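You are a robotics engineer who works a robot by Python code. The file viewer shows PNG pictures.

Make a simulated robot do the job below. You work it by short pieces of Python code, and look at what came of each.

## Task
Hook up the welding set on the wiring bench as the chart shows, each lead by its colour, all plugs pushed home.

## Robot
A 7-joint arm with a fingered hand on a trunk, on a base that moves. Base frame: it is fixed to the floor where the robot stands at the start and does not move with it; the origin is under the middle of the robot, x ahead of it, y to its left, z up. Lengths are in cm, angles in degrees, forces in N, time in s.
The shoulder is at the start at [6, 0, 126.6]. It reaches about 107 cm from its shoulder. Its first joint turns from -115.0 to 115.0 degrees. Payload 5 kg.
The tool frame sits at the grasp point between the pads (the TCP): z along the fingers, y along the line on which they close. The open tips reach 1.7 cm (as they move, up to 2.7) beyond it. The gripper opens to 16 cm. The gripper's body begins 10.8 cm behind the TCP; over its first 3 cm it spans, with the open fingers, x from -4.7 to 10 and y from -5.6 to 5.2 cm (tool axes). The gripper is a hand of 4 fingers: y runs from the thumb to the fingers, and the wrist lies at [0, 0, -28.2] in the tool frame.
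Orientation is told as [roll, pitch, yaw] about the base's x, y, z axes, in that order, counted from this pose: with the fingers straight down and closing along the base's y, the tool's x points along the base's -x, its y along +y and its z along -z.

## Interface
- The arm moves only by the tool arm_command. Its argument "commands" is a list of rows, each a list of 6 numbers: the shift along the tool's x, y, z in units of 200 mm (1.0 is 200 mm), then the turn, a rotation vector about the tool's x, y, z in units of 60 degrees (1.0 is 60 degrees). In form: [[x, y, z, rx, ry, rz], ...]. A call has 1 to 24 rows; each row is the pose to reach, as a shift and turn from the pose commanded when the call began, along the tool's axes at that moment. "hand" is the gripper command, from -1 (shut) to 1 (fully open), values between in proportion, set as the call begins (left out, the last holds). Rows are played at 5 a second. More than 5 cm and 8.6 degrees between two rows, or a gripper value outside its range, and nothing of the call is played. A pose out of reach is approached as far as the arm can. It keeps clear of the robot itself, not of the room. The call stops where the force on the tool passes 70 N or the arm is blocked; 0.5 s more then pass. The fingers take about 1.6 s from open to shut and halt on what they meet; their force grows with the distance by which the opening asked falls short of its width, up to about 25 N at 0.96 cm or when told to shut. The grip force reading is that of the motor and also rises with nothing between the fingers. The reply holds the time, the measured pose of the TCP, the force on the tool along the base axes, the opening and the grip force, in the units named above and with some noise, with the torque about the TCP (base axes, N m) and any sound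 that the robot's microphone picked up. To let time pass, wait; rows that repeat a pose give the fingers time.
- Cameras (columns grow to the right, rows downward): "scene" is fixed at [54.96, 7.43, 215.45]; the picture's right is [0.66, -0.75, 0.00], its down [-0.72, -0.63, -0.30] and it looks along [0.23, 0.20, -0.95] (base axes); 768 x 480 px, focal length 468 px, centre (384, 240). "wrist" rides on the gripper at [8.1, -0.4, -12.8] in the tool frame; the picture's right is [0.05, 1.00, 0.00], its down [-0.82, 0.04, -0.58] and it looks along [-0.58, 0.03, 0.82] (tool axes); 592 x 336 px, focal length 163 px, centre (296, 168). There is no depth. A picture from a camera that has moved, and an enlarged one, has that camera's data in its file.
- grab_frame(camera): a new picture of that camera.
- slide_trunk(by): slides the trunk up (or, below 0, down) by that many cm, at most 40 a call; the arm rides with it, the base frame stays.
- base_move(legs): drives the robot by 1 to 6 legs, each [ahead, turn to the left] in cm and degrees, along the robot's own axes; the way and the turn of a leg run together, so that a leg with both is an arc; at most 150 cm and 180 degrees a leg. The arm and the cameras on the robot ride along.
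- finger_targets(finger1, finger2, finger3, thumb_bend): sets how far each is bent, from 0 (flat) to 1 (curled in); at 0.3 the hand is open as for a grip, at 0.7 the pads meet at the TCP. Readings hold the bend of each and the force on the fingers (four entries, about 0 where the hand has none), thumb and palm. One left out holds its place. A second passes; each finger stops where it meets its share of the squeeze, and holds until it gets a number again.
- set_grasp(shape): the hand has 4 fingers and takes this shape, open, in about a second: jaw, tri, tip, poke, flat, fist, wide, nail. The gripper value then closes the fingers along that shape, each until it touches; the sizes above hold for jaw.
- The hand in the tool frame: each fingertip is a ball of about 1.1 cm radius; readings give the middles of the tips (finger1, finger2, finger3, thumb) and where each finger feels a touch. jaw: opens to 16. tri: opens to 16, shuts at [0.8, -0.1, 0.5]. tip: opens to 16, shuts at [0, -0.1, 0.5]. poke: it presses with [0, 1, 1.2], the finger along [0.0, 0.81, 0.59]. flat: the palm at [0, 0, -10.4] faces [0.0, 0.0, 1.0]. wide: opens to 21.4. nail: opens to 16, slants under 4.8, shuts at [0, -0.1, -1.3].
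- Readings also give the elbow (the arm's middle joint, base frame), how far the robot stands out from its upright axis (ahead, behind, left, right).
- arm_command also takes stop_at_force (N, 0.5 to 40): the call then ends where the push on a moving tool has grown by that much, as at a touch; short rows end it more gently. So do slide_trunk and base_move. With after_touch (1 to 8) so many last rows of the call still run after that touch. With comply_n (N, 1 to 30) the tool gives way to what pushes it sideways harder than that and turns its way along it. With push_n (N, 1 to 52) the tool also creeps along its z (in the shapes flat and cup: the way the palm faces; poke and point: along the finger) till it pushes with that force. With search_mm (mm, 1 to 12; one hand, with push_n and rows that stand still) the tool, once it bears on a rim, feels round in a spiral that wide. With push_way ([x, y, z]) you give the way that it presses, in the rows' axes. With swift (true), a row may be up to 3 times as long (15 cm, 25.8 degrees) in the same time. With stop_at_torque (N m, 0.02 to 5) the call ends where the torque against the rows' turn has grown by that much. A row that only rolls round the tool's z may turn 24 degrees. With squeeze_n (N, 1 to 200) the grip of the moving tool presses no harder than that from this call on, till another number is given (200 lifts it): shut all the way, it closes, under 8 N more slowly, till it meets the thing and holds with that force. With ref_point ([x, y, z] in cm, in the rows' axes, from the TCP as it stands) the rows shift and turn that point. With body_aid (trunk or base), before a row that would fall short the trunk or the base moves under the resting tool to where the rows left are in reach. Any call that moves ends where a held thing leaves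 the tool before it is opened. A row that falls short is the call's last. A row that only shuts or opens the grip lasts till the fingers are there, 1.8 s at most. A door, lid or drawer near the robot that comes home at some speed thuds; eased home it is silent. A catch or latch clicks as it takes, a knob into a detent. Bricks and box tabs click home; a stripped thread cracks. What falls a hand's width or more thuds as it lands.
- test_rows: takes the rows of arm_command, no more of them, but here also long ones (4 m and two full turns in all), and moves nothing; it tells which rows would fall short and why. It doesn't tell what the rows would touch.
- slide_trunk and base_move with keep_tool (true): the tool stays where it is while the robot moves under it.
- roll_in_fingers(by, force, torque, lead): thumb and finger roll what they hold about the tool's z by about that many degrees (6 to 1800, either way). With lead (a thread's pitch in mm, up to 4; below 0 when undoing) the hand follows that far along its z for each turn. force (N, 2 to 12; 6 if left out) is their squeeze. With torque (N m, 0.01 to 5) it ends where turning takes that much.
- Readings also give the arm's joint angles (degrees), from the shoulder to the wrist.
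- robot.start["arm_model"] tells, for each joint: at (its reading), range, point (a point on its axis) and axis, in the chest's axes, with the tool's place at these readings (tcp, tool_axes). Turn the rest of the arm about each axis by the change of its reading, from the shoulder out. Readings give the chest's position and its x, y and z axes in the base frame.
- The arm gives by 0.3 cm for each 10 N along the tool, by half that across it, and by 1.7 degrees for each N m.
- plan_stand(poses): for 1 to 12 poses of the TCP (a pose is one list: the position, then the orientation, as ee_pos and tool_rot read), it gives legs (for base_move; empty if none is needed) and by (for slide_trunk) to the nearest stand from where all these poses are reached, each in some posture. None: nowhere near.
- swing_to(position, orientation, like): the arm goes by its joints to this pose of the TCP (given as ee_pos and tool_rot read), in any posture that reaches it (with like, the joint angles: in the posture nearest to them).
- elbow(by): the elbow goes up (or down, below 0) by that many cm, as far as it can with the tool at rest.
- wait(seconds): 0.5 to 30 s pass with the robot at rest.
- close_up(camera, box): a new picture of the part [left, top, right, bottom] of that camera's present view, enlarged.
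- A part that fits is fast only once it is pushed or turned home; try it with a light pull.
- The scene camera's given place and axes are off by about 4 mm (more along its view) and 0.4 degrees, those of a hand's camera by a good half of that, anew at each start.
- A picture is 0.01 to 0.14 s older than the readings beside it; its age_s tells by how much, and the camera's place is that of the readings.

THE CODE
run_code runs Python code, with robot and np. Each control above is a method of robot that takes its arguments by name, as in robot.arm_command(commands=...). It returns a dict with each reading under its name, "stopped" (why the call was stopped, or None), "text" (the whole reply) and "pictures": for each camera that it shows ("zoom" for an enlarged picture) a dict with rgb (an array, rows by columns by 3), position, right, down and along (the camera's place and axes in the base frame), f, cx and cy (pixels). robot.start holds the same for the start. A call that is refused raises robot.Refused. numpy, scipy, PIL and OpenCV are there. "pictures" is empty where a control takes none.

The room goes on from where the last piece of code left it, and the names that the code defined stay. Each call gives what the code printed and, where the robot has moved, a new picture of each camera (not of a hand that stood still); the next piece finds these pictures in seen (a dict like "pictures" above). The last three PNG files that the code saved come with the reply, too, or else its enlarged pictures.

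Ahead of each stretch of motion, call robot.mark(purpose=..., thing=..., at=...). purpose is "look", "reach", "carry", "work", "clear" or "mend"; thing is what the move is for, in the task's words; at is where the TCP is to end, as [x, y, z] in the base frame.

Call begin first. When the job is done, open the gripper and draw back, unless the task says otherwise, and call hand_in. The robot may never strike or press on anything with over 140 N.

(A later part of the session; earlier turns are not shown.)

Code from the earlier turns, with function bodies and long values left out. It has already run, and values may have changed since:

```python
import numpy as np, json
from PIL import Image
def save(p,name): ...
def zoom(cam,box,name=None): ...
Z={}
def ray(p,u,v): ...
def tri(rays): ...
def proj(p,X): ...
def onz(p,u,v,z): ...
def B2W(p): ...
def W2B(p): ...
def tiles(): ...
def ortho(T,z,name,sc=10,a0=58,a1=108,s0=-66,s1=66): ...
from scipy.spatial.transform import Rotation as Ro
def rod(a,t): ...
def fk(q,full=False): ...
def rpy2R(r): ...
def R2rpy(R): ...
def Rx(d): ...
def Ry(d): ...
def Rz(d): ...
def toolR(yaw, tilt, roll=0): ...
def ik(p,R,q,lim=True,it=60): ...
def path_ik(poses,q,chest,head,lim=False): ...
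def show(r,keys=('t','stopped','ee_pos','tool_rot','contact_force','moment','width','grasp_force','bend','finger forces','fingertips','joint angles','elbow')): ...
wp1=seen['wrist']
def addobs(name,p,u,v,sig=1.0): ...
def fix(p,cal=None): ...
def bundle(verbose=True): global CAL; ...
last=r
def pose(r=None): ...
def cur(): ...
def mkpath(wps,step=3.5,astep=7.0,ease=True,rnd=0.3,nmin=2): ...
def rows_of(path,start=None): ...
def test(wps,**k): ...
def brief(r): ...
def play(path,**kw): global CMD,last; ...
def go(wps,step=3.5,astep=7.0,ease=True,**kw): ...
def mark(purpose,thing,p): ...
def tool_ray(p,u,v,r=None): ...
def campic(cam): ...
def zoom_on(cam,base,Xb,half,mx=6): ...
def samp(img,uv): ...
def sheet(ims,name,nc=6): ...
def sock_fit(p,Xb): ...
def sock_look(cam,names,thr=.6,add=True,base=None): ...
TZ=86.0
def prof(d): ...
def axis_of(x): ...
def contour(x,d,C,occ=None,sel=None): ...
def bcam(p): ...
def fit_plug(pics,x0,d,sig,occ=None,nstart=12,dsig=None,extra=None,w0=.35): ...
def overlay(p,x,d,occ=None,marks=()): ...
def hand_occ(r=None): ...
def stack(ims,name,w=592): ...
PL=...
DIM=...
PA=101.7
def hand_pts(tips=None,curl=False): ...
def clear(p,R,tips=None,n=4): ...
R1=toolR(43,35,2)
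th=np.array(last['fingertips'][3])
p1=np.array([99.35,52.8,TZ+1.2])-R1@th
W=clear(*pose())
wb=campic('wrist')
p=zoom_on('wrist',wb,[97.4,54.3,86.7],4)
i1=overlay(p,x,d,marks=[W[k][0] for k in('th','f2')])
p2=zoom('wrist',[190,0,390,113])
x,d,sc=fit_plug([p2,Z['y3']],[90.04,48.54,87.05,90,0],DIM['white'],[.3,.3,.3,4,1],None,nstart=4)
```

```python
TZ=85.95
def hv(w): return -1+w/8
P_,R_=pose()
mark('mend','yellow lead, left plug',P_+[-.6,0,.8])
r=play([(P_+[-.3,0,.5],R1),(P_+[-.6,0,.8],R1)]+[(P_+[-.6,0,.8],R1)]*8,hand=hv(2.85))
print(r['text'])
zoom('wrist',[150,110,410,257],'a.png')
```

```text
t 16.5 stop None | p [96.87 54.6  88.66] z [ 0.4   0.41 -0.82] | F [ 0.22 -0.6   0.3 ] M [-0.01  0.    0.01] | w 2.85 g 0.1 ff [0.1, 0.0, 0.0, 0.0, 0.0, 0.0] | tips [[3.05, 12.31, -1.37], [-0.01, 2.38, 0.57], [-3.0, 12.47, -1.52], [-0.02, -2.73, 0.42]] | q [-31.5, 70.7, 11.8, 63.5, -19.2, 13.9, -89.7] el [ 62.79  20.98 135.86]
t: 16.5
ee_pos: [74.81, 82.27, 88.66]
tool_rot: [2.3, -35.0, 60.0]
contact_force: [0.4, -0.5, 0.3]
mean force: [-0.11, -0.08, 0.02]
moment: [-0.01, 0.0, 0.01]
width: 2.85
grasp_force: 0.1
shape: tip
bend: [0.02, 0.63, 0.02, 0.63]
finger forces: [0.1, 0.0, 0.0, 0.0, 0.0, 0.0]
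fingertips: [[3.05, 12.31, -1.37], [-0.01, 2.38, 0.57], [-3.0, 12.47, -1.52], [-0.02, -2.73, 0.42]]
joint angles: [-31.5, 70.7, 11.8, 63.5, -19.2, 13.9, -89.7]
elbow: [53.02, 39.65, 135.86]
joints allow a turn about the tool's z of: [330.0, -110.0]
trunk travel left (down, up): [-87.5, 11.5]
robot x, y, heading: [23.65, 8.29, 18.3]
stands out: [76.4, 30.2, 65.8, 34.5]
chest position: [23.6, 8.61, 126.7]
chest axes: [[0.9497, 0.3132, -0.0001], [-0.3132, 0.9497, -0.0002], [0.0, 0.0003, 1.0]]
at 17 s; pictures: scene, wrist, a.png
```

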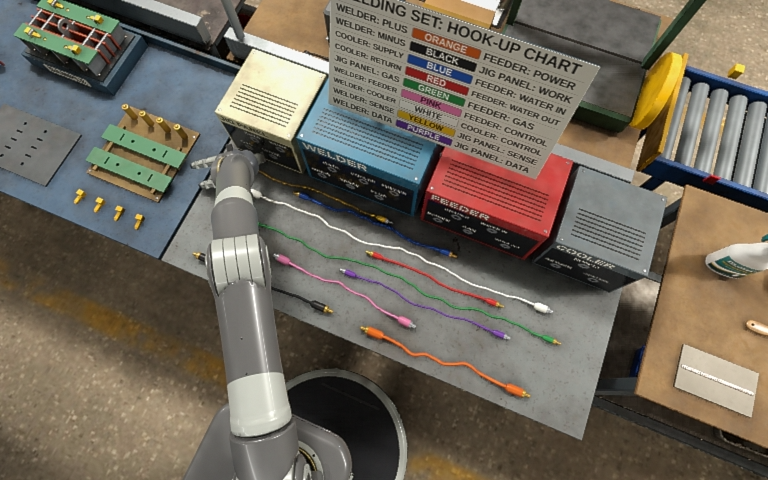

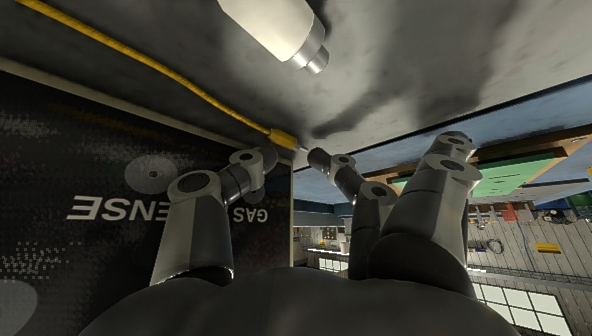

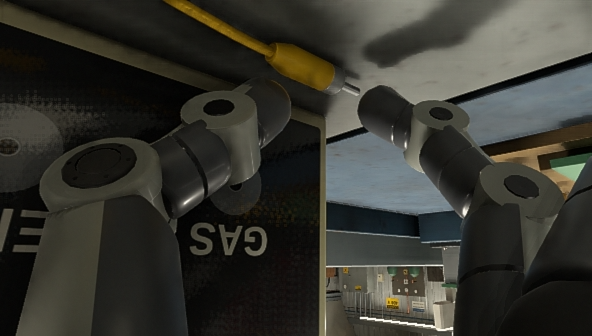

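```python
def touch(r=None):
    r=r or last
    return [l for l in r['text'].split('\n') if l.startswith(('touch','mean force'))]
mark('reach','yellow lead, left plug',p1)
r=go([(p1+[0,.1,.85],R1),(p1+[0,.1,-.5],R1)],step=.3,ease=False,stop_at_force=3.5)
print(touch());W=clear(*pose())
zoom('wrist',[215,115,355,195],'a.png')
```

```text
t 18.2 stop stopped in row 6: the force on the tool changed by as much as was asked; the commanded pose now lies on the row's line, as far along as the tool got | p [97.21 54.52 88.06] z [ 0.4   0.41 -0.82] | F [-0.09  0.03  1.7 ] M [-0.01 -0.06 -0.05] | w 2.79 g 0.0 ff [0.0, 0.1, 0.1, 0.0, 2.1, 0.0] | tips [[3.05, 12.31, -1.37], [-0.01, 2.38, 0.57], [-3.0, 12.47, -1.52], [-0.03, -2.52, 0.4]] | q [-31.2, 71.9, 12.1, 62.2, -19.5, 14.2, -90.0] el [ 63.37  21.15 134.63]
['touch: [-, -, -, [0.81, -2.95, 1.91]]']
 panel: [(0.54, 'th1'), (1.1, 'th2'), (1.49, 'th'), (2.09, 'palm3')]  table: [(0.62, 'f2'), (0.62, 'th'), (0.77, 'f1'), (2.03, 'th2'), (2.08, 'f22')]
at 18 s; pictures: scene, wrist, a.png
```

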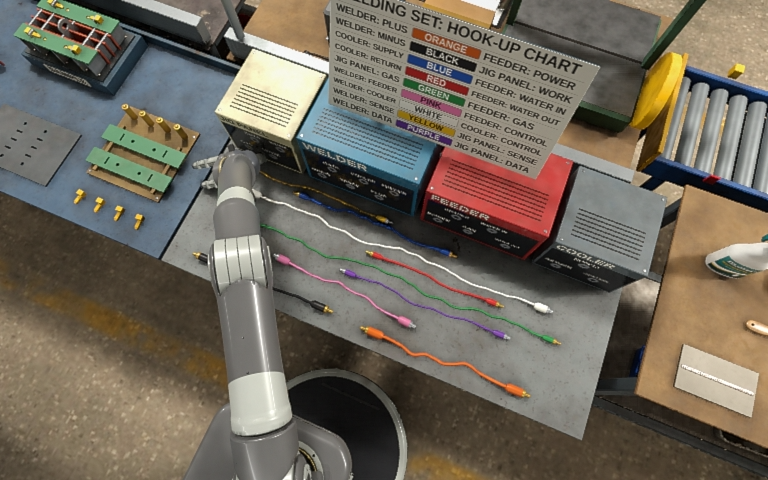

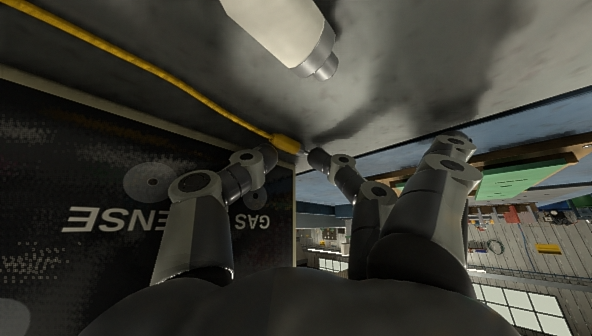

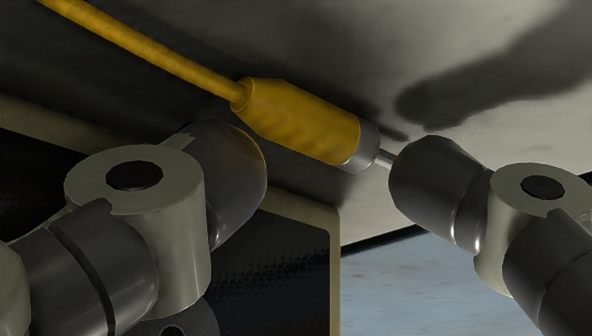

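```python
TH=np.array([0,-2.65,.43])
wps=[]
for a,yaw,tl in [(98.6,46,35),(97.6,56,36),(96.4,72,38),(95.2,90,40)]:
    R=toolR(yaw,tl,2);p=np.array([a,52.9,TZ+1.82])-R@TH;wps.append((p,R));clear(p,R)
mark('work','yellow lead, left plug',wps[-1][0])
r=go(wps,step=1.0,astep=4,stop_at_force=7)
print(touch())
wb=campic('wrist');p=zoom('wrist',[215,100,375,190],'a.png')
```

```text
panel: [(0.89, 'th1'), (1.6, 'th2'), (2.09, 'th'), (2.47, 'palm3')]  table: [(0.77, 'th'), (0.79, 'f2'), (0.97, 'f1'), (2.17, 'th2'), (2.25, 'f22')]
 panel: [(1.09, 'th1'), (2.31, 'th2'), (2.92, 'palm3'), (3.1, 'th')]  table: [(0.77, 'th'), (0.79, 'f2'), (0.91, 'f1'), (2.15, 'th2'), (2.23, 'f22')]
 panel: [(1.06, 'th1'), (3.05, 'th2'), (3.18, 'palm3'), (4.25, 'thb')]  table: [(0.77, 'th'), (0.78, 'f1'), (0.79, 'f2'), (2.1, 'th2'), (2.19, 'f22')]
 panel: [(1.0, 'th1'), (1.92, 'w2'), (2.66, 'w1'), (3.2, 'palm3')]  table: [(0.66, 'f1'), (0.77, 'th'), (0.79, 'f2'), (2.04, 'f12'), (2.05, 'th2')]
t 21.4 stop None | p [92.62 52.56 88.09] z [-0.02  0.65 -0.76] | F [-0.13 -0.06 -0.9 ] M [-0.03  0.02 -0.01] | w 2.88 g 0.0 ff [0.1, 0.0, 0.0, 0.0, 0.1, 0.1] | tips [[3.05, 12.31, -1.37], [-0.01, 2.38, 0.57], [-3.0, 12.47, -1.52], [-0.08, -2.71, 0.36]] | q [-5.0, 87.9, 55.6, 55.5, -37.3, 43.2, -163.2] el [ 69.5    7.18 125.75]
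[]
at 21 s; pictures: scene, wrist, a.png
```

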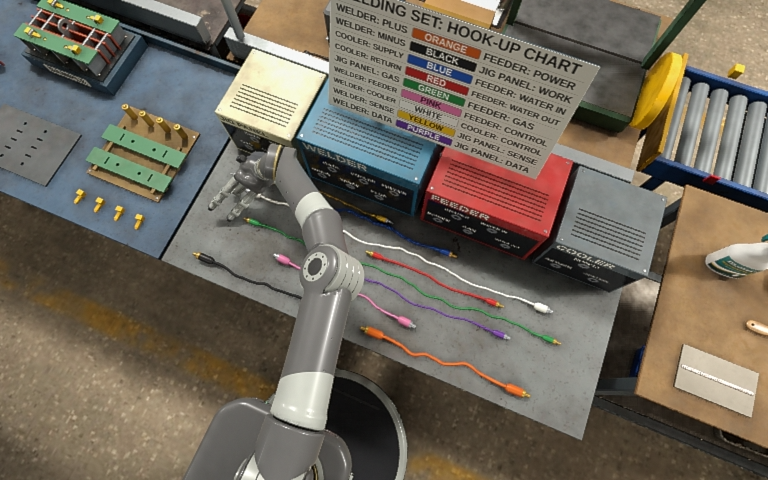

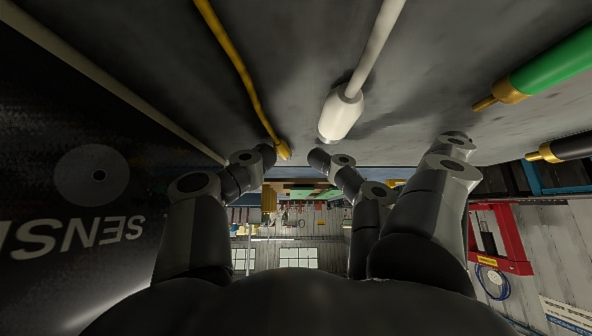

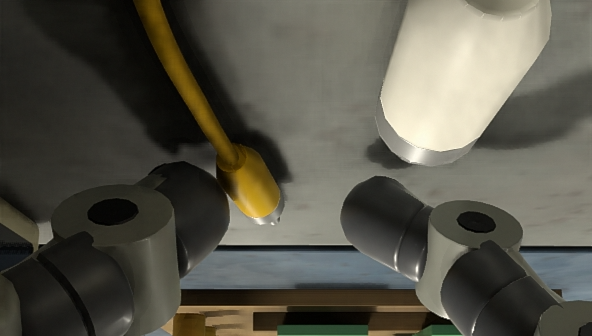

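```python
sb=campic('scene');pw=zoom_on('wrist',wb,[93.5,54,86.7],2.2);ps=zoom_on('scene',sb,[93.5,54,86.7],5)
x,d,sc=fit_plug([pw],[93.3,55.3,TZ+.68,100,0],DIM['yellow'],[.4,.5,.05,8,1],hand_occ(),nstart=8);print(x,sc)
stack([overlay(pw,x,d),overlay(ps,x,d)],'a.png')
W=clear(*pose());print(W['th'][0],W['f2'][0]);XP=x
```

```text
[ 93.41  55.88  86.48 101.58   0.52] 0.5100223828458077
 panel: [(0.96, 'th1'), (1.98, 'w2'), (2.68, 'w1'), (3.16, 'palm3')]  table: [(0.56, 'f1'), (0.7, 'f2'), (0.72, 'th'), (1.93, 'f12'), (2.0, 'th2')]
[95.33 52.83 87.77] [90.23 52.96 87.75]
at 21 s; pictures: a.png
```

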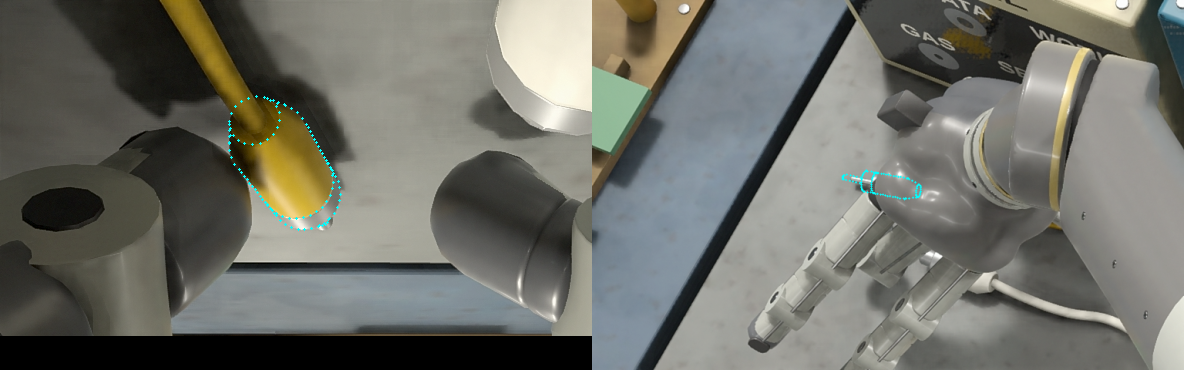

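```python
x,d,sc=fit_plug([pw],[93.4,55.5,TZ+.66,101,0],DIM['yellow'],[.4,.5,.005,8,.1],hand_occ(),nstart=4,dsig=[.02,.01,.1,.05,.1]);print(x,d,sc)
XP=x
x2,d2,sc=fit_plug([Z['s1'],Z['y3']],[97.38,55.5,86.65,90,0],DIM['yellow'],[.3,.3,.3,4,.1],None,nstart=4,dsig=[.1,.03,.2,.05,.1]);print(x2,d2,sc)
pw2=zoom_on('wrist',wb,[90,46.5,87],2.5)
x3,d3,sc=fit_plug([pw2,Z['y3']],[90.04,48.54,87.05,90,0],DIM['white'],[.3,.3,.3,4,.1],None,nstart=4,dsig=[.1,.03,.2,.05,.1]);print(x3,d3,sc)
stack([overlay(pw,x,d),overlay(pw2,x3,d3)],'a.png')
o1,d1=ray(fix(robot.start['pictures']['scene']),432.2,377.5);Rs=rpy2R(robot.start['tool_rot'])
print(tri([(Rs.T@(o1-robot.start['ee_pos']),Rs.T@d1),tool_ray(ps,406,143)]))
```

```text
[ 93.39  55.52  86.61 101.42   0.01] [1.5  0.18 3.6  0.65 0.82] 0.5327607343503865
[97.39 55.49 86.68 89.19  0.01] [1.56 0.15 3.54 0.65 0.88] 0.5449798707801022
[90.02 48.51 87.17 90.51  0.02] [1.05 0.6  3.99 1.04 0.91] 0.46547479448034196
(array([ -6.13,  -0.04, -15.57]), [0.27, 0.27])
at 21 s; pictures: a.png
```

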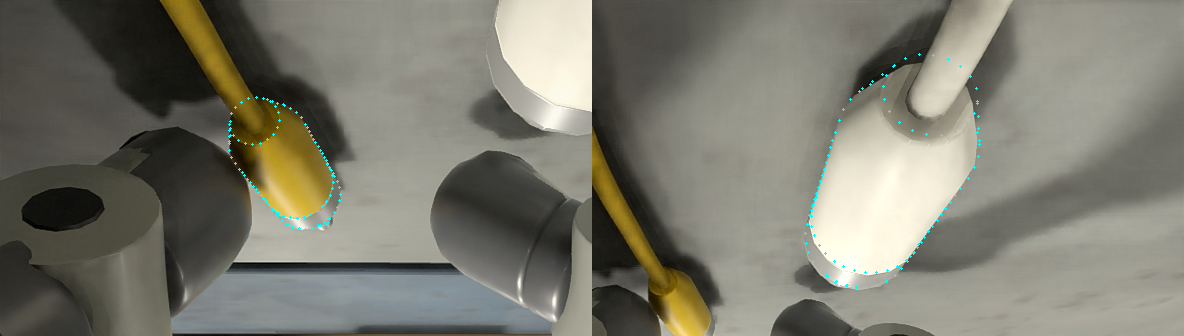

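```python
DIM['yellow']=[1.5,.17,3.58,.65,.85]
PINCH=np.array([0,-.12,.5])
DOWN=np.array([0,0,-1.])
R=toolR(95,40,2);c=XP[:3]-2.35*axis_of(XP);c[2]=TZ+1.78;c[0]-=.3;p=c-R@PINCH
W=clear(p,R,tips=[[3,12.3,-1.4],[0,1.9,.55],[-3,12.4,-1.4],[0,-2.1,.45]])
mark('reach','yellow lead, left plug',p)
r=go([(p,R)],step=.5,astep=3,hand=hv(1.9))
r=play([(p,R)]*5,hand=-1,squeeze_n=12,push_n=3,push_way=list(R.T@DOWN));print(r['text'])
zoom('wrist',[245,115,345,171],'a.png')
```

```text
panel: [(-0.5, 'w2'), (-0.18, 'th1'), (0.74, 'w1'), (1.62, 'palm1')]  table: [(0.64, 'f1'), (0.65, 'th'), (0.71, 'f2'), (1.94, 'th2'), (1.96, 'f12')]
t 22.6 stop None | p [93.46 52.87 88.09] z [-0.08  0.64 -0.76] | F [-0.38 -0.82  1.3 ] M [ 0.01 -0.04 -0.02] | w 1.83 g 0.1 ff [0.0, 0.0, 0.1, 0.0, 0.9, 0.0] | tips [[3.01, 12.45, -1.55], [0.02, 1.96, 0.63], [-3.0, 12.47, -1.52], [-0.01, -2.34, 0.38]] | q [-7.4, 92.8, 61.8, 45.0, -44.7, 54.5, -171.9] el [ 68.76   8.94 122.69]
t 24.6 stop None | p [93.39 52.92 88.21] z [-0.08  0.64 -0.76] | F [ 0.47 -0.16  3.8 ] M [ 0.03 -0.02 -0.02] | w 0.01 g 5.0 ff [0.1, 0.1, 0.0, 0.0, 4.9, 0.0] | tips [[2.98, 11.85, -0.88], [0.01, 0.82, 0.56], [-2.91, 11.88, -0.92], [0.09, -1.08, 0.28]] | q [-7.4, 92.8, 61.8, 44.9, -44.6, 54.5, -172.0] el [ 68.76   8.94 122.69]
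t: 24.6
ee_pos: [72.04, 79.58, 88.21]
tool_rot: [2.9, -40.2, 111.1]
contact_force: [0.5, 0.0, 3.8]
mean force: [-0.13, -0.47, 3.08]
moment: [0.04, -0.01, -0.02]
width: 0.01
grasp_force: 5.0
shape: tip
bend: [0.08, 0.71, 0.08, 0.71]
finger forces: [0.1, 0.1, 0.0, 0.0, 4.9, 0.0]
fingertips: [[2.98, 11.85, -0.88], [0.01, 0.82, 0.56], [-2.91, 11.88, -0.92], [0.09, -1.08, 0.28]]
touch: [-, -, -, [0.31, -0.41, 0.72]]
joint angles: [-7.4, 92.8, 61.8, 44.9, -44.6, 54.5, -172.0]
elbow: [62.47, 30.09, 122.69]
joints allow a turn about the tool's z of: [360.0, 0.0]
trunk travel left (down, up): [-87.5, 11.5]
robot x, y, heading: [23.65, 8.29, 18.3]
stands out: [76.9, 30.2, 54.7, 34.5]
chest position: [23.6, 8.53, 126.75]
chest axes: [[0.9497, 0.3132, 0.0002], [-0.3132, 0.9497, 0.0001], [-0.0002, -0.0002, 1.0]]
at 25 s; pictures: scene, wrist, a.png
```

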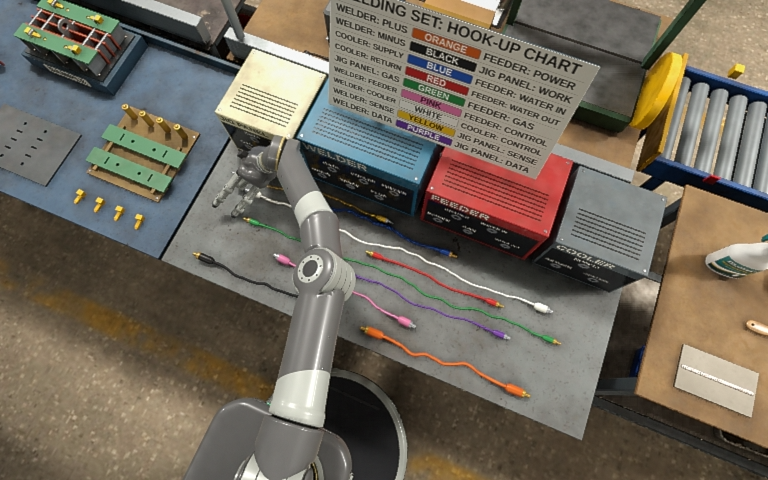

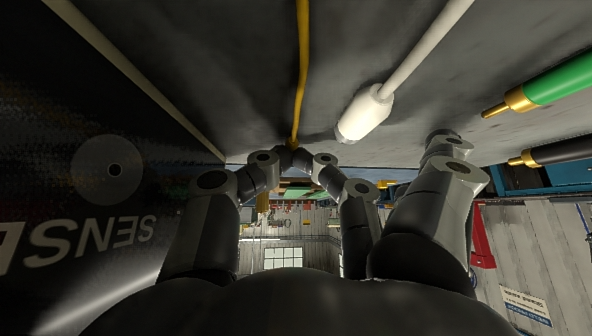

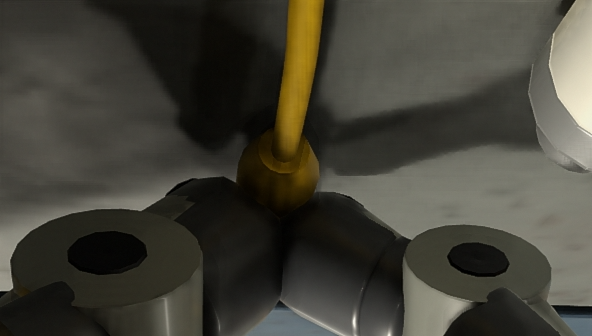

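```python
wb=campic('wrist');pw=zoom_on('wrist',wb,[93.5,54,86.7],2.2)
x,d,sc=fit_plug([pw],[93.1,56,TZ+.65,97,0],DIM['yellow'],[.4,.8,.02,8,1],None,nstart=8);print(x,sc)
W=clear(*pose());print(W['th'][0],W['f2'][0])
sb=campic('scene');ps=zoom_on('scene',sb,[93.5,54,86.7],5)
stack([overlay(pw,x,d,marks=[W['th'][0],W['f2'][0]]),overlay(ps,x,d)],'a.png');XP=x
```

```text
[92.94 55.92 86.6  99.66  0.13] 0.17413888279002956
 panel: [(-0.41, 'w2'), (-0.1, 'th1'), (0.83, 'w1'), (1.74, 'palm1')]  table: [(0.37, 'f1'), (0.76, 'f2'), (0.85, 'th'), (2.07, 'f12'), (2.11, 'f22')]
[94.45 53.12 87.9 ] [92.53 53.2  87.81]
at 25 s; pictures: a.png
```

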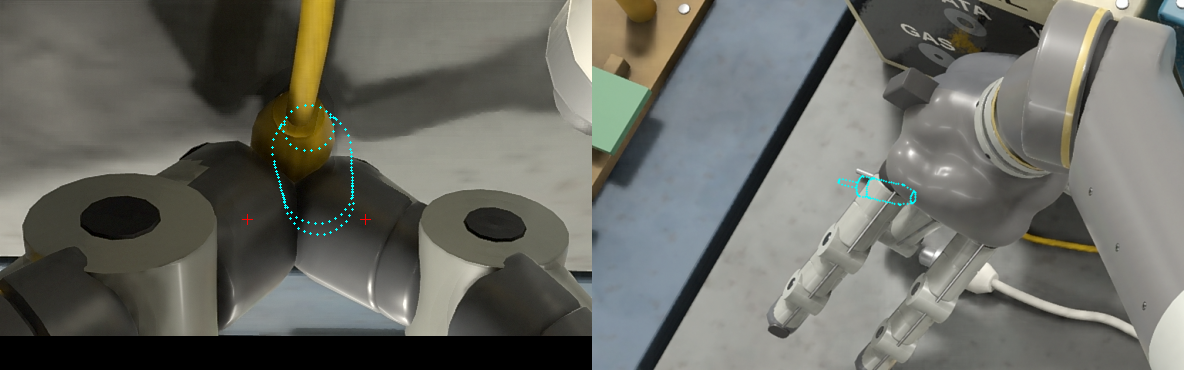

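```python
P_,R_=pose();R=toolR(85,32,4);p=P_+[-3.2,0,4.2]
mark('mend','yellow lead, left plug',p)
r=play([(P_+[0,0,.3],R_),(P_+[0,0,.9],R_)]+[(P_+(p-P_)*t+[0,0,1.2*(1-t)],toolR(95-10*t,40-8*t,2+2*t)) for t in(.2,.5,.8,1)],hand=hv(3))
last=robot.set_grasp(shape='nail');brief(last)
wb=campic('wrist');pw=zoom_on('wrist',wb,[93.5,54,86.7],2.5)
x,d,sc=fit_plug([pw],[93.4,55.5,TZ+.65,93,0],DIM['yellow'],[.4,.5,.02,6,1],None,nstart=8);print(x,sc);XP=x
stack([overlay(pw,x,d)],'a.png')
```

```text
t 26.3 stop None | p [90.4  52.68 92.13] z [-0.01  0.54 -0.84] | F [ 0.66 -0.22 -0.3 ] M [-0.    0.03  0.02] | w 2.97 g 0.1 ff [0.0, 0.1, 0.0, 0.1, 0.1, 0.0] | tips [[2.98, 12.44, -1.46], [-0.05, 2.48, 0.61], [-3.01, 12.44, -1.49], [0.0, -2.75, 0.41]] | q [-7.0, 79.6, 53.3, 61.9, -45.8, 46.0, -144.8] el [ 68.95   8.63 131.54]
t 27.2 stop None | p [90.4  52.72 92.11] z [-0.02  0.54 -0.84] | F [-0.35 -0.73  0.6 ] M [-0.03 -0.    0.02] | w 15.99 g 0.0 ff [0.0, 0.0, 0.1, 0.0, 0.1, 0.0] | tips [[2.98, 12.44, -1.46], [0.01, 8.9, 0.69], [-3.01, 12.44, -1.49], [0.04, -8.81, 0.59]] | q [-7.0, 79.8, 53.4, 61.6, -45.8, 46.2, -145.1] el [ 68.99   8.61 131.1 ]
[93.7  55.33 86.6  93.79  0.05] 0.514094489499637
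at 27 s; pictures: scene, wrist, a.png
```

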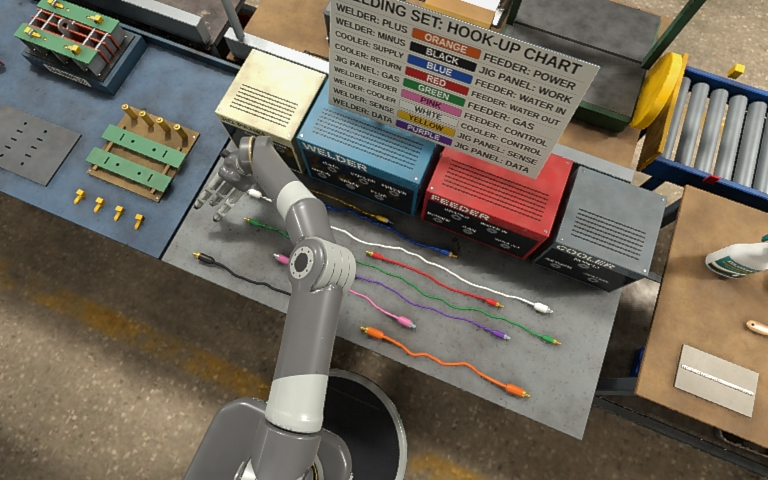

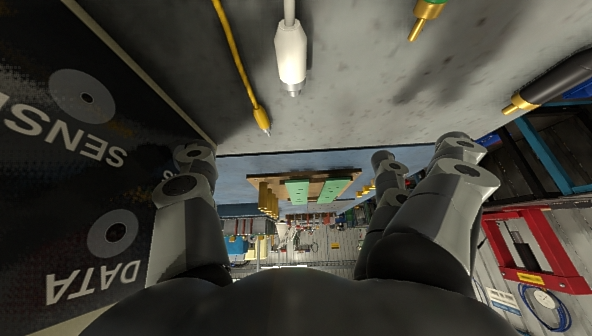

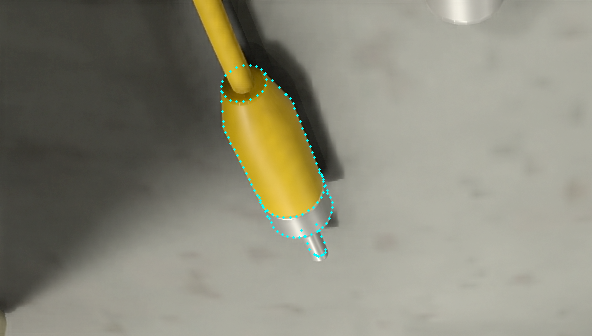

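```python
sock_look('wrist',['J sense','J data','J gas'],base=wb);bundle(False)
R=toolR(90,30,4);p=np.array([92.8,53.2,89.6])
mark('reach','yellow lead, left plug',p)
P_,R_=cur()
r=play([(P_+(p-P_)*t,toolR(85+5*t,32-2*t,4)) for t in(.03,.1,.2,.35,.55,.75,.9,1,1)],hand=hv(2.4))
wp=campic('wrist');pz=zoom('wrist',[170,110,410,246],'a.png')
```

```text
wrist J sense d [0.13 0.09] R 1.417 inl 1.00 ok
wrist J data d [0.17 0.05] R 1.425 inl 1.00 ok
wrist J gas d [0.09 0.06] R 1.397 inl 0.62 ok
rms 0.32 {'scene': array([-0.04,  0.12, -0.54, -0.13, -0.03,  0.2 ]), 'wrist': array([ 0.22, -0.06, -0.15, -0.26,  0.01, -0.01])} []
t 29.5 stop None | p [92.48 53.43 89.3 ] z [-0.04  0.5  -0.86] | F [-12.27  -0.15   2.1 ] M [-0.08 -0.77 -0.31] | w 3.91 g 0.0 ff [0.0, 0.0, 0.1, 0.1, 13.0, 0.0] | tips [[2.98, 12.44, -1.46], [0.02, 2.28, -1.19], [-3.01, 12.44, -1.49], [0.04, -2.87, -1.46]] | q [-12.7, 86.2, 53.2, 46.4, -47.0, 55.8, -157.2] el [ 68.13  12.29 126.98]
at 30 s; pictures: scene, wrist, a.png
```

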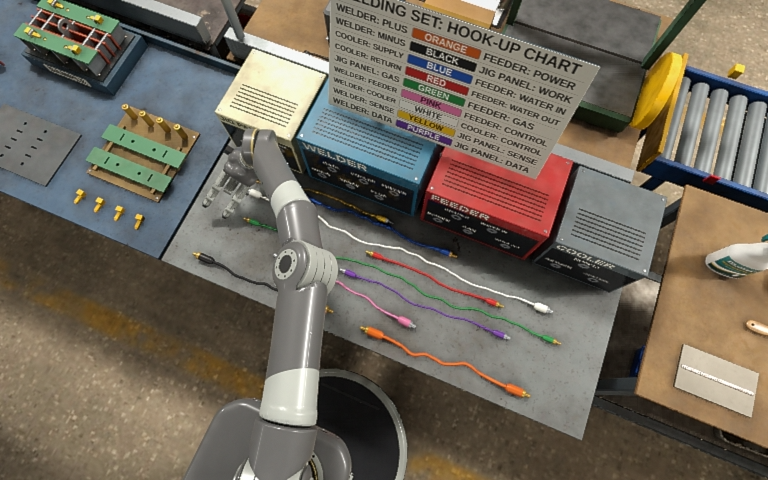

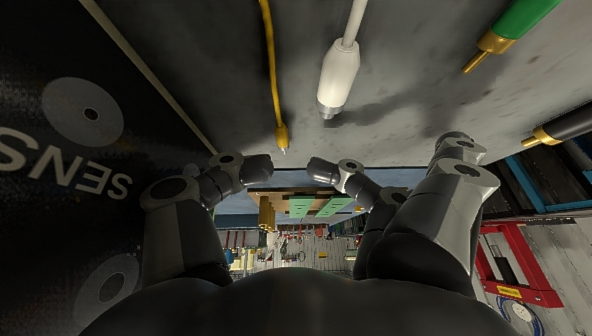

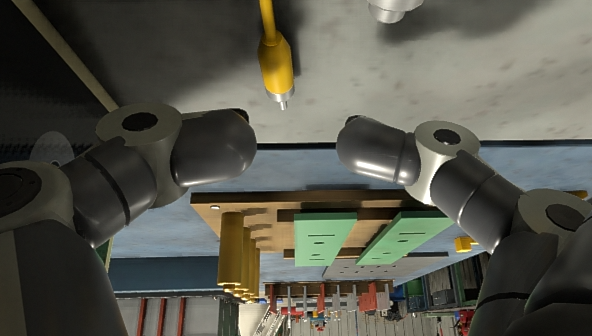

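```python
print(touch())
CMD=None
R=toolR(76,30,3);p=np.array([92.6,53.4,88.9])
mark('mend','yellow lead, left plug',p)
P_,R_=pose()
r=play([(P_+[-.5,0,0],toolR(87,30,4)),(P_+[-.5,0,0],toolR(82,30,3.5)),(p+[-.2,0,.2],toolR(78,30,3)),(p,R),(p,R)])
wp=campic('wrist');pz=zoom('wrist',[130,110,430,280],'a.png')
sock_look('wrist',['J sense','J data'],base=wp,add=False)
```

```text
['touch: [-, -, -, [-0.14, -8.81, -5.92]]']
t 30.9 stop None | p [93.   53.18 89.  ] z [ 0.06  0.49 -0.87] | F [-0.06  0.13  0.2 ] M [ 0.03 -0.02  0.01] | w 2.27 g 0.1 ff [0.0, 0.1, 0.0, 0.1, 0.0, 0.0] | tips [[2.98, 12.49, -1.49], [0.04, 2.19, -1.23], [-3.01, 12.44, -1.49], [0.07, -2.52, -1.4]] | q [-11.8, 81.7, 48.5, 55.5, -46.2, 44.0, -135.5] el [ 68.07  11.46 129.51]
wrist J sense d [-0.08 -0.02] R 1.426 inl 1.00 ok
wrist J data d [-0.19 -0.05] R 1.305 inl 0.42 skip
at 31 s; pictures: scene, wrist, a.png
```

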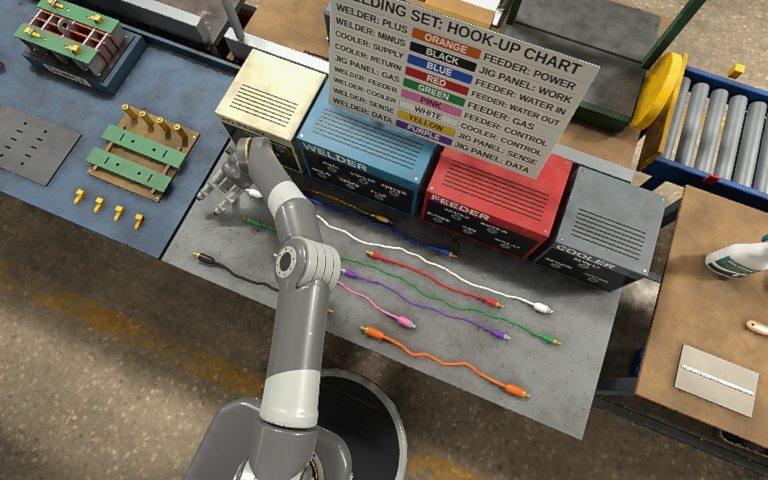

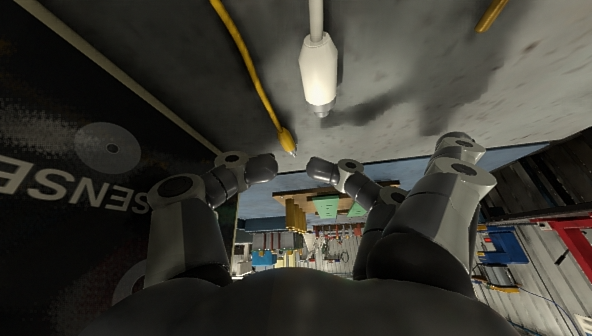

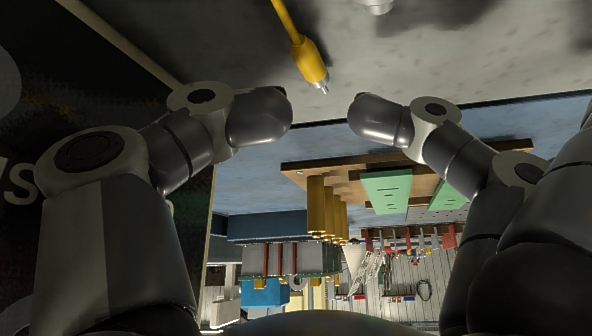

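```python
def cur():
    p,R=pose();F=W2B(last['contact_force']);M=W2B(last['moment'])
    if np.linalg.norm(F)>3.5:
        p=p-R@(np.array([.015,.015,.03])*(R.T@F));R=Ro.from_rotvec(-np.radians(1.7)*M).as_matrix()@R
    return p,R
def hand_pts(tips=None):
    t=np.array(tips if tips is not None else last['fingertips']);nail=t[1][2]<-.5
    S={'f1':(t[0],1.1),'f3':(t[2],1.1),'f12':([3,10.2,-3.3],1.25),'f11':([3,7.3,-6.6],1.4),'f32':([-3,10.2,-3.3],1.25),'f31':([-3,7.3,-6.6],1.4),'camL':([10,2,-10.8],0),'camR':([10,-2.5,-10.8],0),'box':([-6.1,0,-15.6],2),'w1':([0,0,-18],5.3),'w2':([0,0,-27],5.5)}
    for nm,i,sg in(('f2',1,1),('th',3,-1)):
        S[nm]=(t[i],1.05);no=np.array([0,-sg*.89,1.25]) if nail else np.array([0,sg*.38,1.55])
        S[nm+'n+']=(t[i]+no+[.8,0,0],0);S[nm+'n-']=(t[i]+no-[.8,0,0],0)
        S[nm+'h2']=(t[i]+([0,sg*2.55,-.55] if nail else [0,sg*1.45,-2.2]),1.2);S[nm+'h1']=(t[i]+([0,sg*4.7,-4.5] if nail else [0,sg*3.3,-5.75]),1.35)
    for i,(x,y) in enumerate([(5,5.2),(5,-5.6),(-5,5.2),(-5,-5.6)]):S['palm%d'%i]=([x*.85,y*.85,-10.6],.8)
    return S
NAIL=np.array([0,-.15,-.08])
c=XP[:3]-2.4*axis_of(XP);print(c)
R=toolR(74,39,8);p=np.array([c[0]-.25,c[1],TZ+.62])-R@NAIL;W=clear(p,R);print(W['thn+'][0],W['thn-'][0],W['f2n+'][0])
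R2=toolR(92,40,8.5);p2=np.array([92.0,c[1]-.1,TZ+.7])-R2@NAIL;W=clear(p2,R2)
test([(p+[0,0,1.2],R),(p,R),(p2,R2)])
```

```text
[93.86 52.93 86.6 ]
 panel: [(0.44, 'thh1'), (2.36, 'thh2'), (2.37, 'palm3'), (4.18, 'w1')]  table: [(-0.07, 'thn+'), (0.13, 'thh2'), (0.21, 'th'), (0.22, 'f2n+'), (0.51, 'f1')]
[94.75 51.85 85.88] [95.23 53.01 86.87] [91.98 52.78 86.17]
 panel: [(0.58, 'thh1'), (0.7, 'w2'), (2.12, 'w1'), (2.63, 'palm3')]  table: [(-0.02, 'thn+'), (0.15, 'thh2'), (0.26, 'th'), (0.3, 'f2n+'), (0.64, 'f1')]
6 rows: every row is in reach
fingertips at the last pose, as now bent (base frame): [[60.1, 71.6, 87.7], [69.0, 77.6, 87.8], [59.1, 76.1, 91.5], [73.4, 79.1, 87.3]]
at 31 s; pictures: scene, wrist
```

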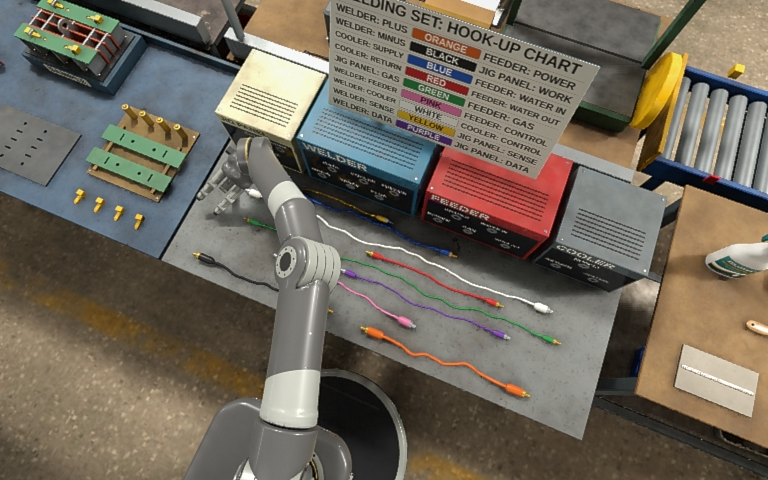

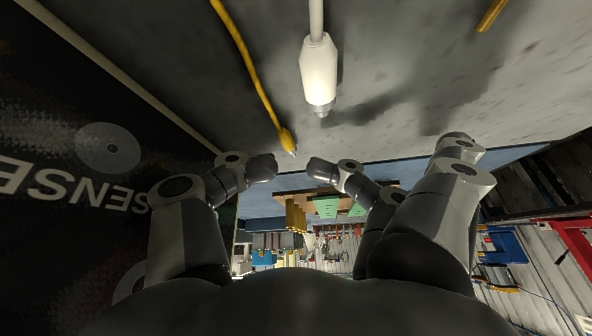

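```python
mark('reach','yellow lead, left plug',p)
r=go([(p+[0,0,1.5],R),(p+[0,0,-.5],R)],step=.4,astep=3,ease=False,stop_at_force=3.5)
print(touch());W=clear(*pose())
pz=zoom('wrist',[230,120,360,194],'a.png')
```

```text
t 33.4 stop stopped in row 9: the force on the tool changed by as much as was asked; the commanded pose now lies on the row's line, as far along as the tool got | p [93.58 52.99 86.62] z [ 0.07  0.64 -0.77] | F [ 1.49 -1.23  1.3 ] M [-0.05 -0.08  0.04] | w 2.24 g 0.1 ff [0.0, 0.1, 0.0, 0.0, 1.7, 0.0] | tips [[2.98, 12.49, -1.49], [-0.05, 2.32, -1.24], [-3.01, 12.44, -1.49], [0.02, -2.47, -1.37]] | q [-4.9, 88.4, 55.3, 58.3, -42.2, 34.8, -138.8] el [ 69.48   7.17 125.45]
['touch: [-, -, -, [0.75, -2.6, -0.18]]']
 panel: [(0.35, 'thh1'), (2.27, 'palm3'), (2.28, 'thh2'), (4.07, 'w1')]  table: [(0.03, 'thn+'), (0.24, 'thh2'), (0.32, 'th'), (0.39, 'f2n+'), (0.57, 'f1')]
at 33 s; pictures: scene, wrist, a.png
```

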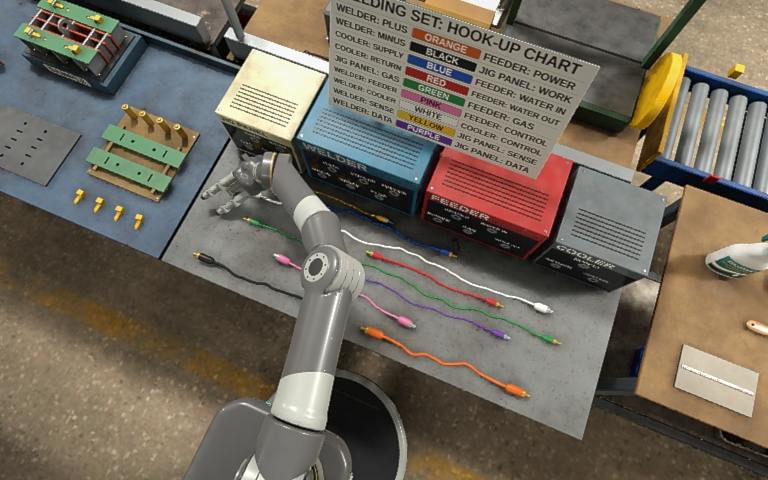

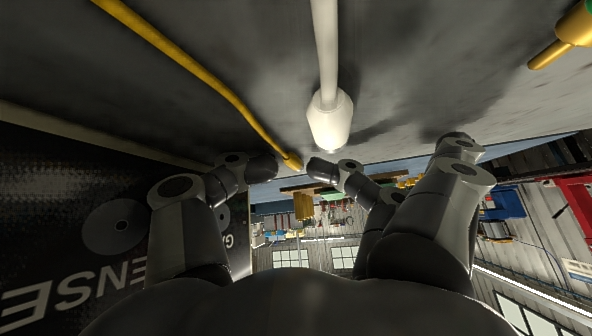

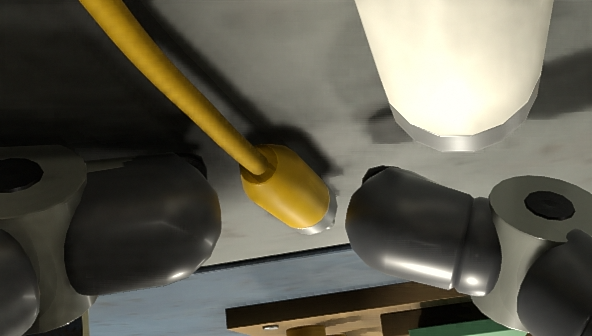

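```python
p2=np.array([92.2,52.95,TZ+.72])-R2@NAIL
mark('reach','yellow lead, left plug',p2)
r=go([(p2,R2)],step=.5,astep=3.5,hand=hv(1.8));print(touch())
P_,R_=cur()
r=play([(P_+[0,0,-.2],R_)]*2)
P_,R_=cur()
r=play([(P_,R_)]*5,hand=-1,squeeze_n=6);print(r['text'])
pz=zoom('wrist',[230,120,360,194],'a.png')
```

```text
t 35.2 stop None | p [91.95 52.95 86.52] z [-0.14  0.64 -0.76] | F [ 0.07 -1.08  3.5 ] M [-0.01 -0.04  0.01] | w 1.81 g 0.0 ff [0.1, 0.0, 0.1, 0.0, 2.5, 0.0] | tips [[2.99, 11.92, -0.93], [-0.01, 1.99, -1.08], [-3.01, 12.44, -1.49], [-0.06, -2.07, -1.38]] | q [-8.8, 94.7, 61.8, 42.1, -43.7, 58.5, -169.5] el [ 68.63   9.92 121.86]
['touch: [-, -, -, [0.66, -2.34, -0.24]]']
t 35.9 stop None | p [91.94 52.94 86.5 ] z [-0.13  0.64 -0.76] | F [1.42 0.48 5.9 ] M [-0.05 -0.14 -0.01] | w 1.83 g 0.1 ff [0.0, 0.0, 0.0, 0.1, 6.4, 0.1] | tips [[3.01, 12.41, -1.39], [-0.01, 1.99, -1.08], [-3.01, 12.44, -1.49], [-0.06, -2.07, -1.38]] | q [-8.6, 94.7, 61.7, 42.4, -43.7, 58.1, -169.4] el [ 68.66   9.94 121.68]
t 38.1 stop None | p [91.89 52.89 86.53] z [-0.15  0.64 -0.76] | F [-0.44 -0.7   5.1 ] M [-0.13  0.36  0.05] | w 0.5 g 6.3 ff [3.6, 4.2, 0.0, 0.1, 6.2, 0.1] | tips [[3.01, 11.18, -0.55], [-0.03, 1.24, -1.25], [-3.01, 10.04, 0.34], [0.0, -1.77, -1.42]] | q [-9.2, 95.0, 61.7, 41.0, -43.6, 59.7, -170.0] el [ 68.46  10.5  121.29]
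t: 38.1
ee_pos: [70.62, 79.08, 86.53]
tool_rot: [12.2, -39.2, 102.5]
contact_force: [-0.2, -0.8, 5.1]
mean force: [0.31, -0.47, 4.97]
moment: [-0.24, 0.3, 0.05]
width: 0.5
grasp_force: 6.3
shape: nail
bend: [0.13, 0.74, 0.22, 0.59]
finger forces: [3.6, 4.2, 0.0, 0.1, 6.2, 0.1]
fingertips: [[3.01, 11.18, -0.55], [-0.03, 1.24, -1.25], [-3.01, 10.04, 0.34], [0.0, -1.77, -1.42]]
touch: [[3.62, 11.02, 0.06], [-0.1, 0.44, -0.32], -, [0.3, -1.09, -0.28]]
joint angles: [-9.2, 95.0, 61.7, 41.0, -43.6, 59.7, -170.0]
elbow: [61.69, 31.48, 121.29]
joints allow a turn about the tool's z of: [360.0, 0.0]
trunk travel left (down, up): [-87.6, 11.4]
robot x, y, heading: [23.65, 8.29, 18.3]
stands out: [77.1, 30.2, 56.2, 34.5]
chest position: [23.53, 8.61, 126.6]
chest axes: [[0.9497, 0.3132, 0.0003], [-0.3132, 0.9497, 0.0002], [-0.0002, -0.0002, 1.0]]
at 38 s; pictures: scene, wrist, a.png
```

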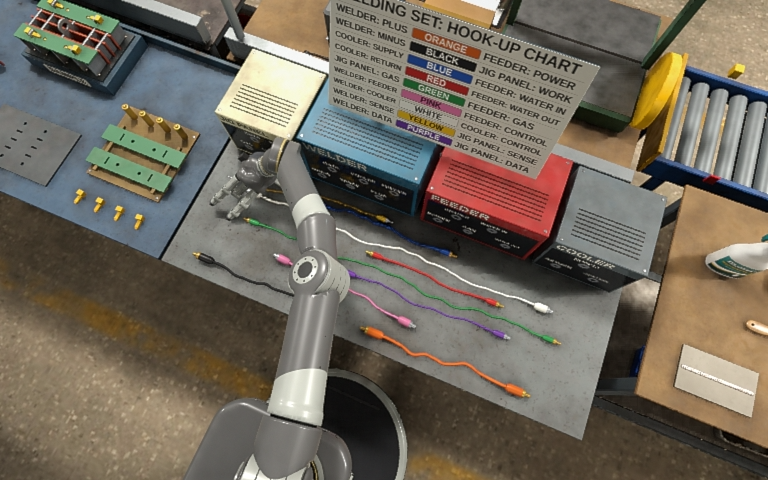

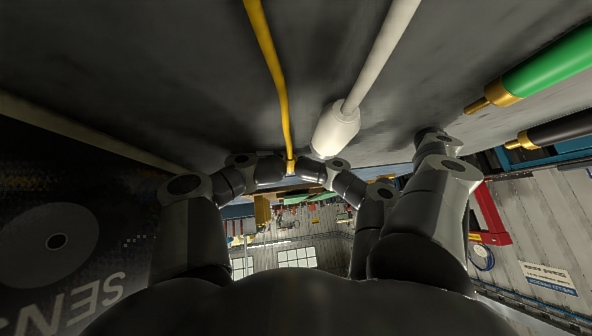

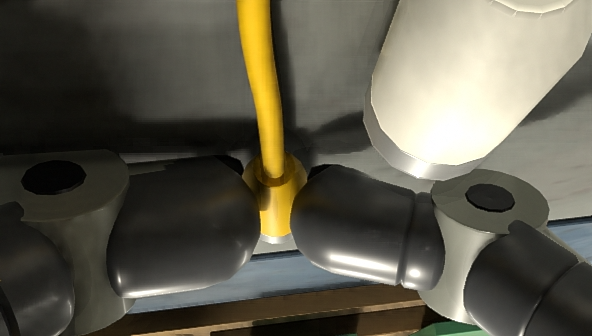

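```python
P_,R_=pose()
mark('carry','yellow lead, left plug',P_+[0,0,4])
r=play([(P_+[0,0,z],R_) for z in(.5,1.2,2,2.8,3.6,4)]);print(touch())
wb=campic('wrist');pz=zoom('wrist',[245,135,345,191],'a.png')
```

```text
t 39.7 stop None | p [91.78 53.01 90.34] z [-0.15  0.63 -0.76] | F [ 0.51 -1.01  0.1 ] M [ 0.01 -0.01 -0.02] | w 0.46 g 2.9 ff [0.0, 2.5, 0.0, 0.0, 2.3, 0.0] | tips [[3.04, 10.87, -0.4], [-0.05, 1.18, -1.03], [-3.01, 10.96, -0.42], [0.0, -1.77, -1.42]] | q [-7.4, 90.7, 61.4, 45.7, -43.3, 59.8, -167.1] el [ 68.98   9.1  124.48]
['touch: [-, [0.02, 0.43, -0.33], -, [0.18, -0.76, -0.27]]']
at 40 s; pictures: scene, wrist, a.png
```

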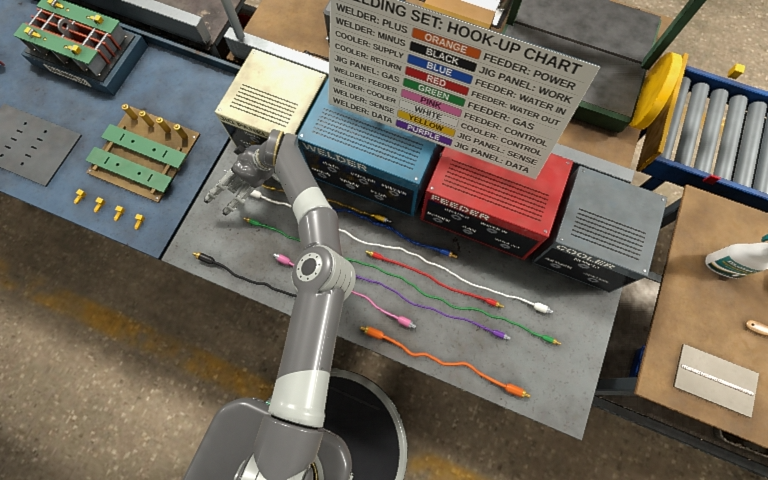

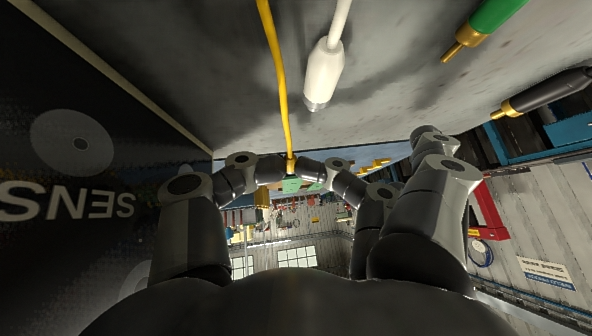

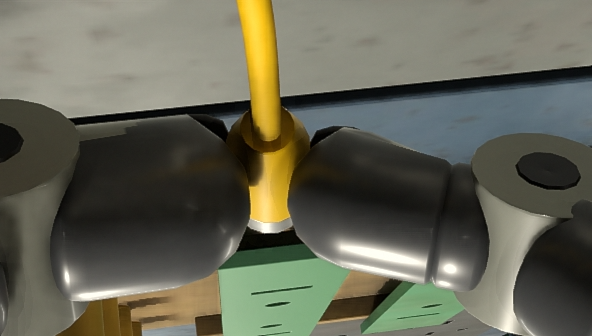

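```python
def hand_occ(r=None):
    r=r or last;P_,R_=pose(r);o=[];nail=r['fingertips'][1][2]<-.5
    for i,sg in((1,1),(3,-1)):
        t=np.array(r['fingertips'][i])
        for k in np.linspace(0,1,4):o.append((P_+R_@(t+k*(np.array([0,sg*2.55,-.55]) if nail else np.array([0,sg*1.45,-2.2]))),1.08+.15*k))
    return o
def x_from(O,A): return np.array([*O,np.degrees(np.arctan2(A[1],A[0])),np.degrees(np.arcsin(A[2]))])
def to_tool(x,r=None):
    P_,R_=pose(r);return R_.T@(x[:3]-P_),R_.T@axis_of(x)
def from_tool(O,A,r=None):
    P_,R_=pose(r);return x_from(P_+R_@O,R_@A)
def desc(O,A):
    t=-O[0]/A[0];print(' in hand: O',O,'tilt %.1f skew %.1f'%(np.degrees(np.arctan2(A[2],-A[0])),-np.degrees(np.arcsin(A[1]))),'axis at x=0:',O+t*A,'station %.2f'%t)
A0=np.array([-np.cos(np.radians(38)),0,np.sin(np.radians(38))]);O0=np.array([0,-.22,-.1])+2.4*A0
x0=from_tool(O0,A0);pw=zoom_on('wrist',wb,x0[:3]-1.5*axis_of(x0),1.6)
x,d,sc=fit_plug([pw],x0,DIM['yellow'],[.15,.3,.3,5,6],hand_occ(),nstart=14,w0=.2);print(x,sc);OH,AH=to_tool(x);desc(OH,AH)
sb=campic('scene');ps=zoom_on('scene',sb,x[:3],4)
stack([overlay(pw,x,d,hand_occ()),overlay(ps,x,d)],'a.png',700)
```

```text
[92.06 55.33 90.56 92.81  2.39] 0.5184921954260565
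 in hand: O [-1.95 -0.31  1.26] tilt 37.4 skew -1.3 axis at x=0: [ 0.   -0.37 -0.23] station -2.46
at 40 s; pictures: a.png
```

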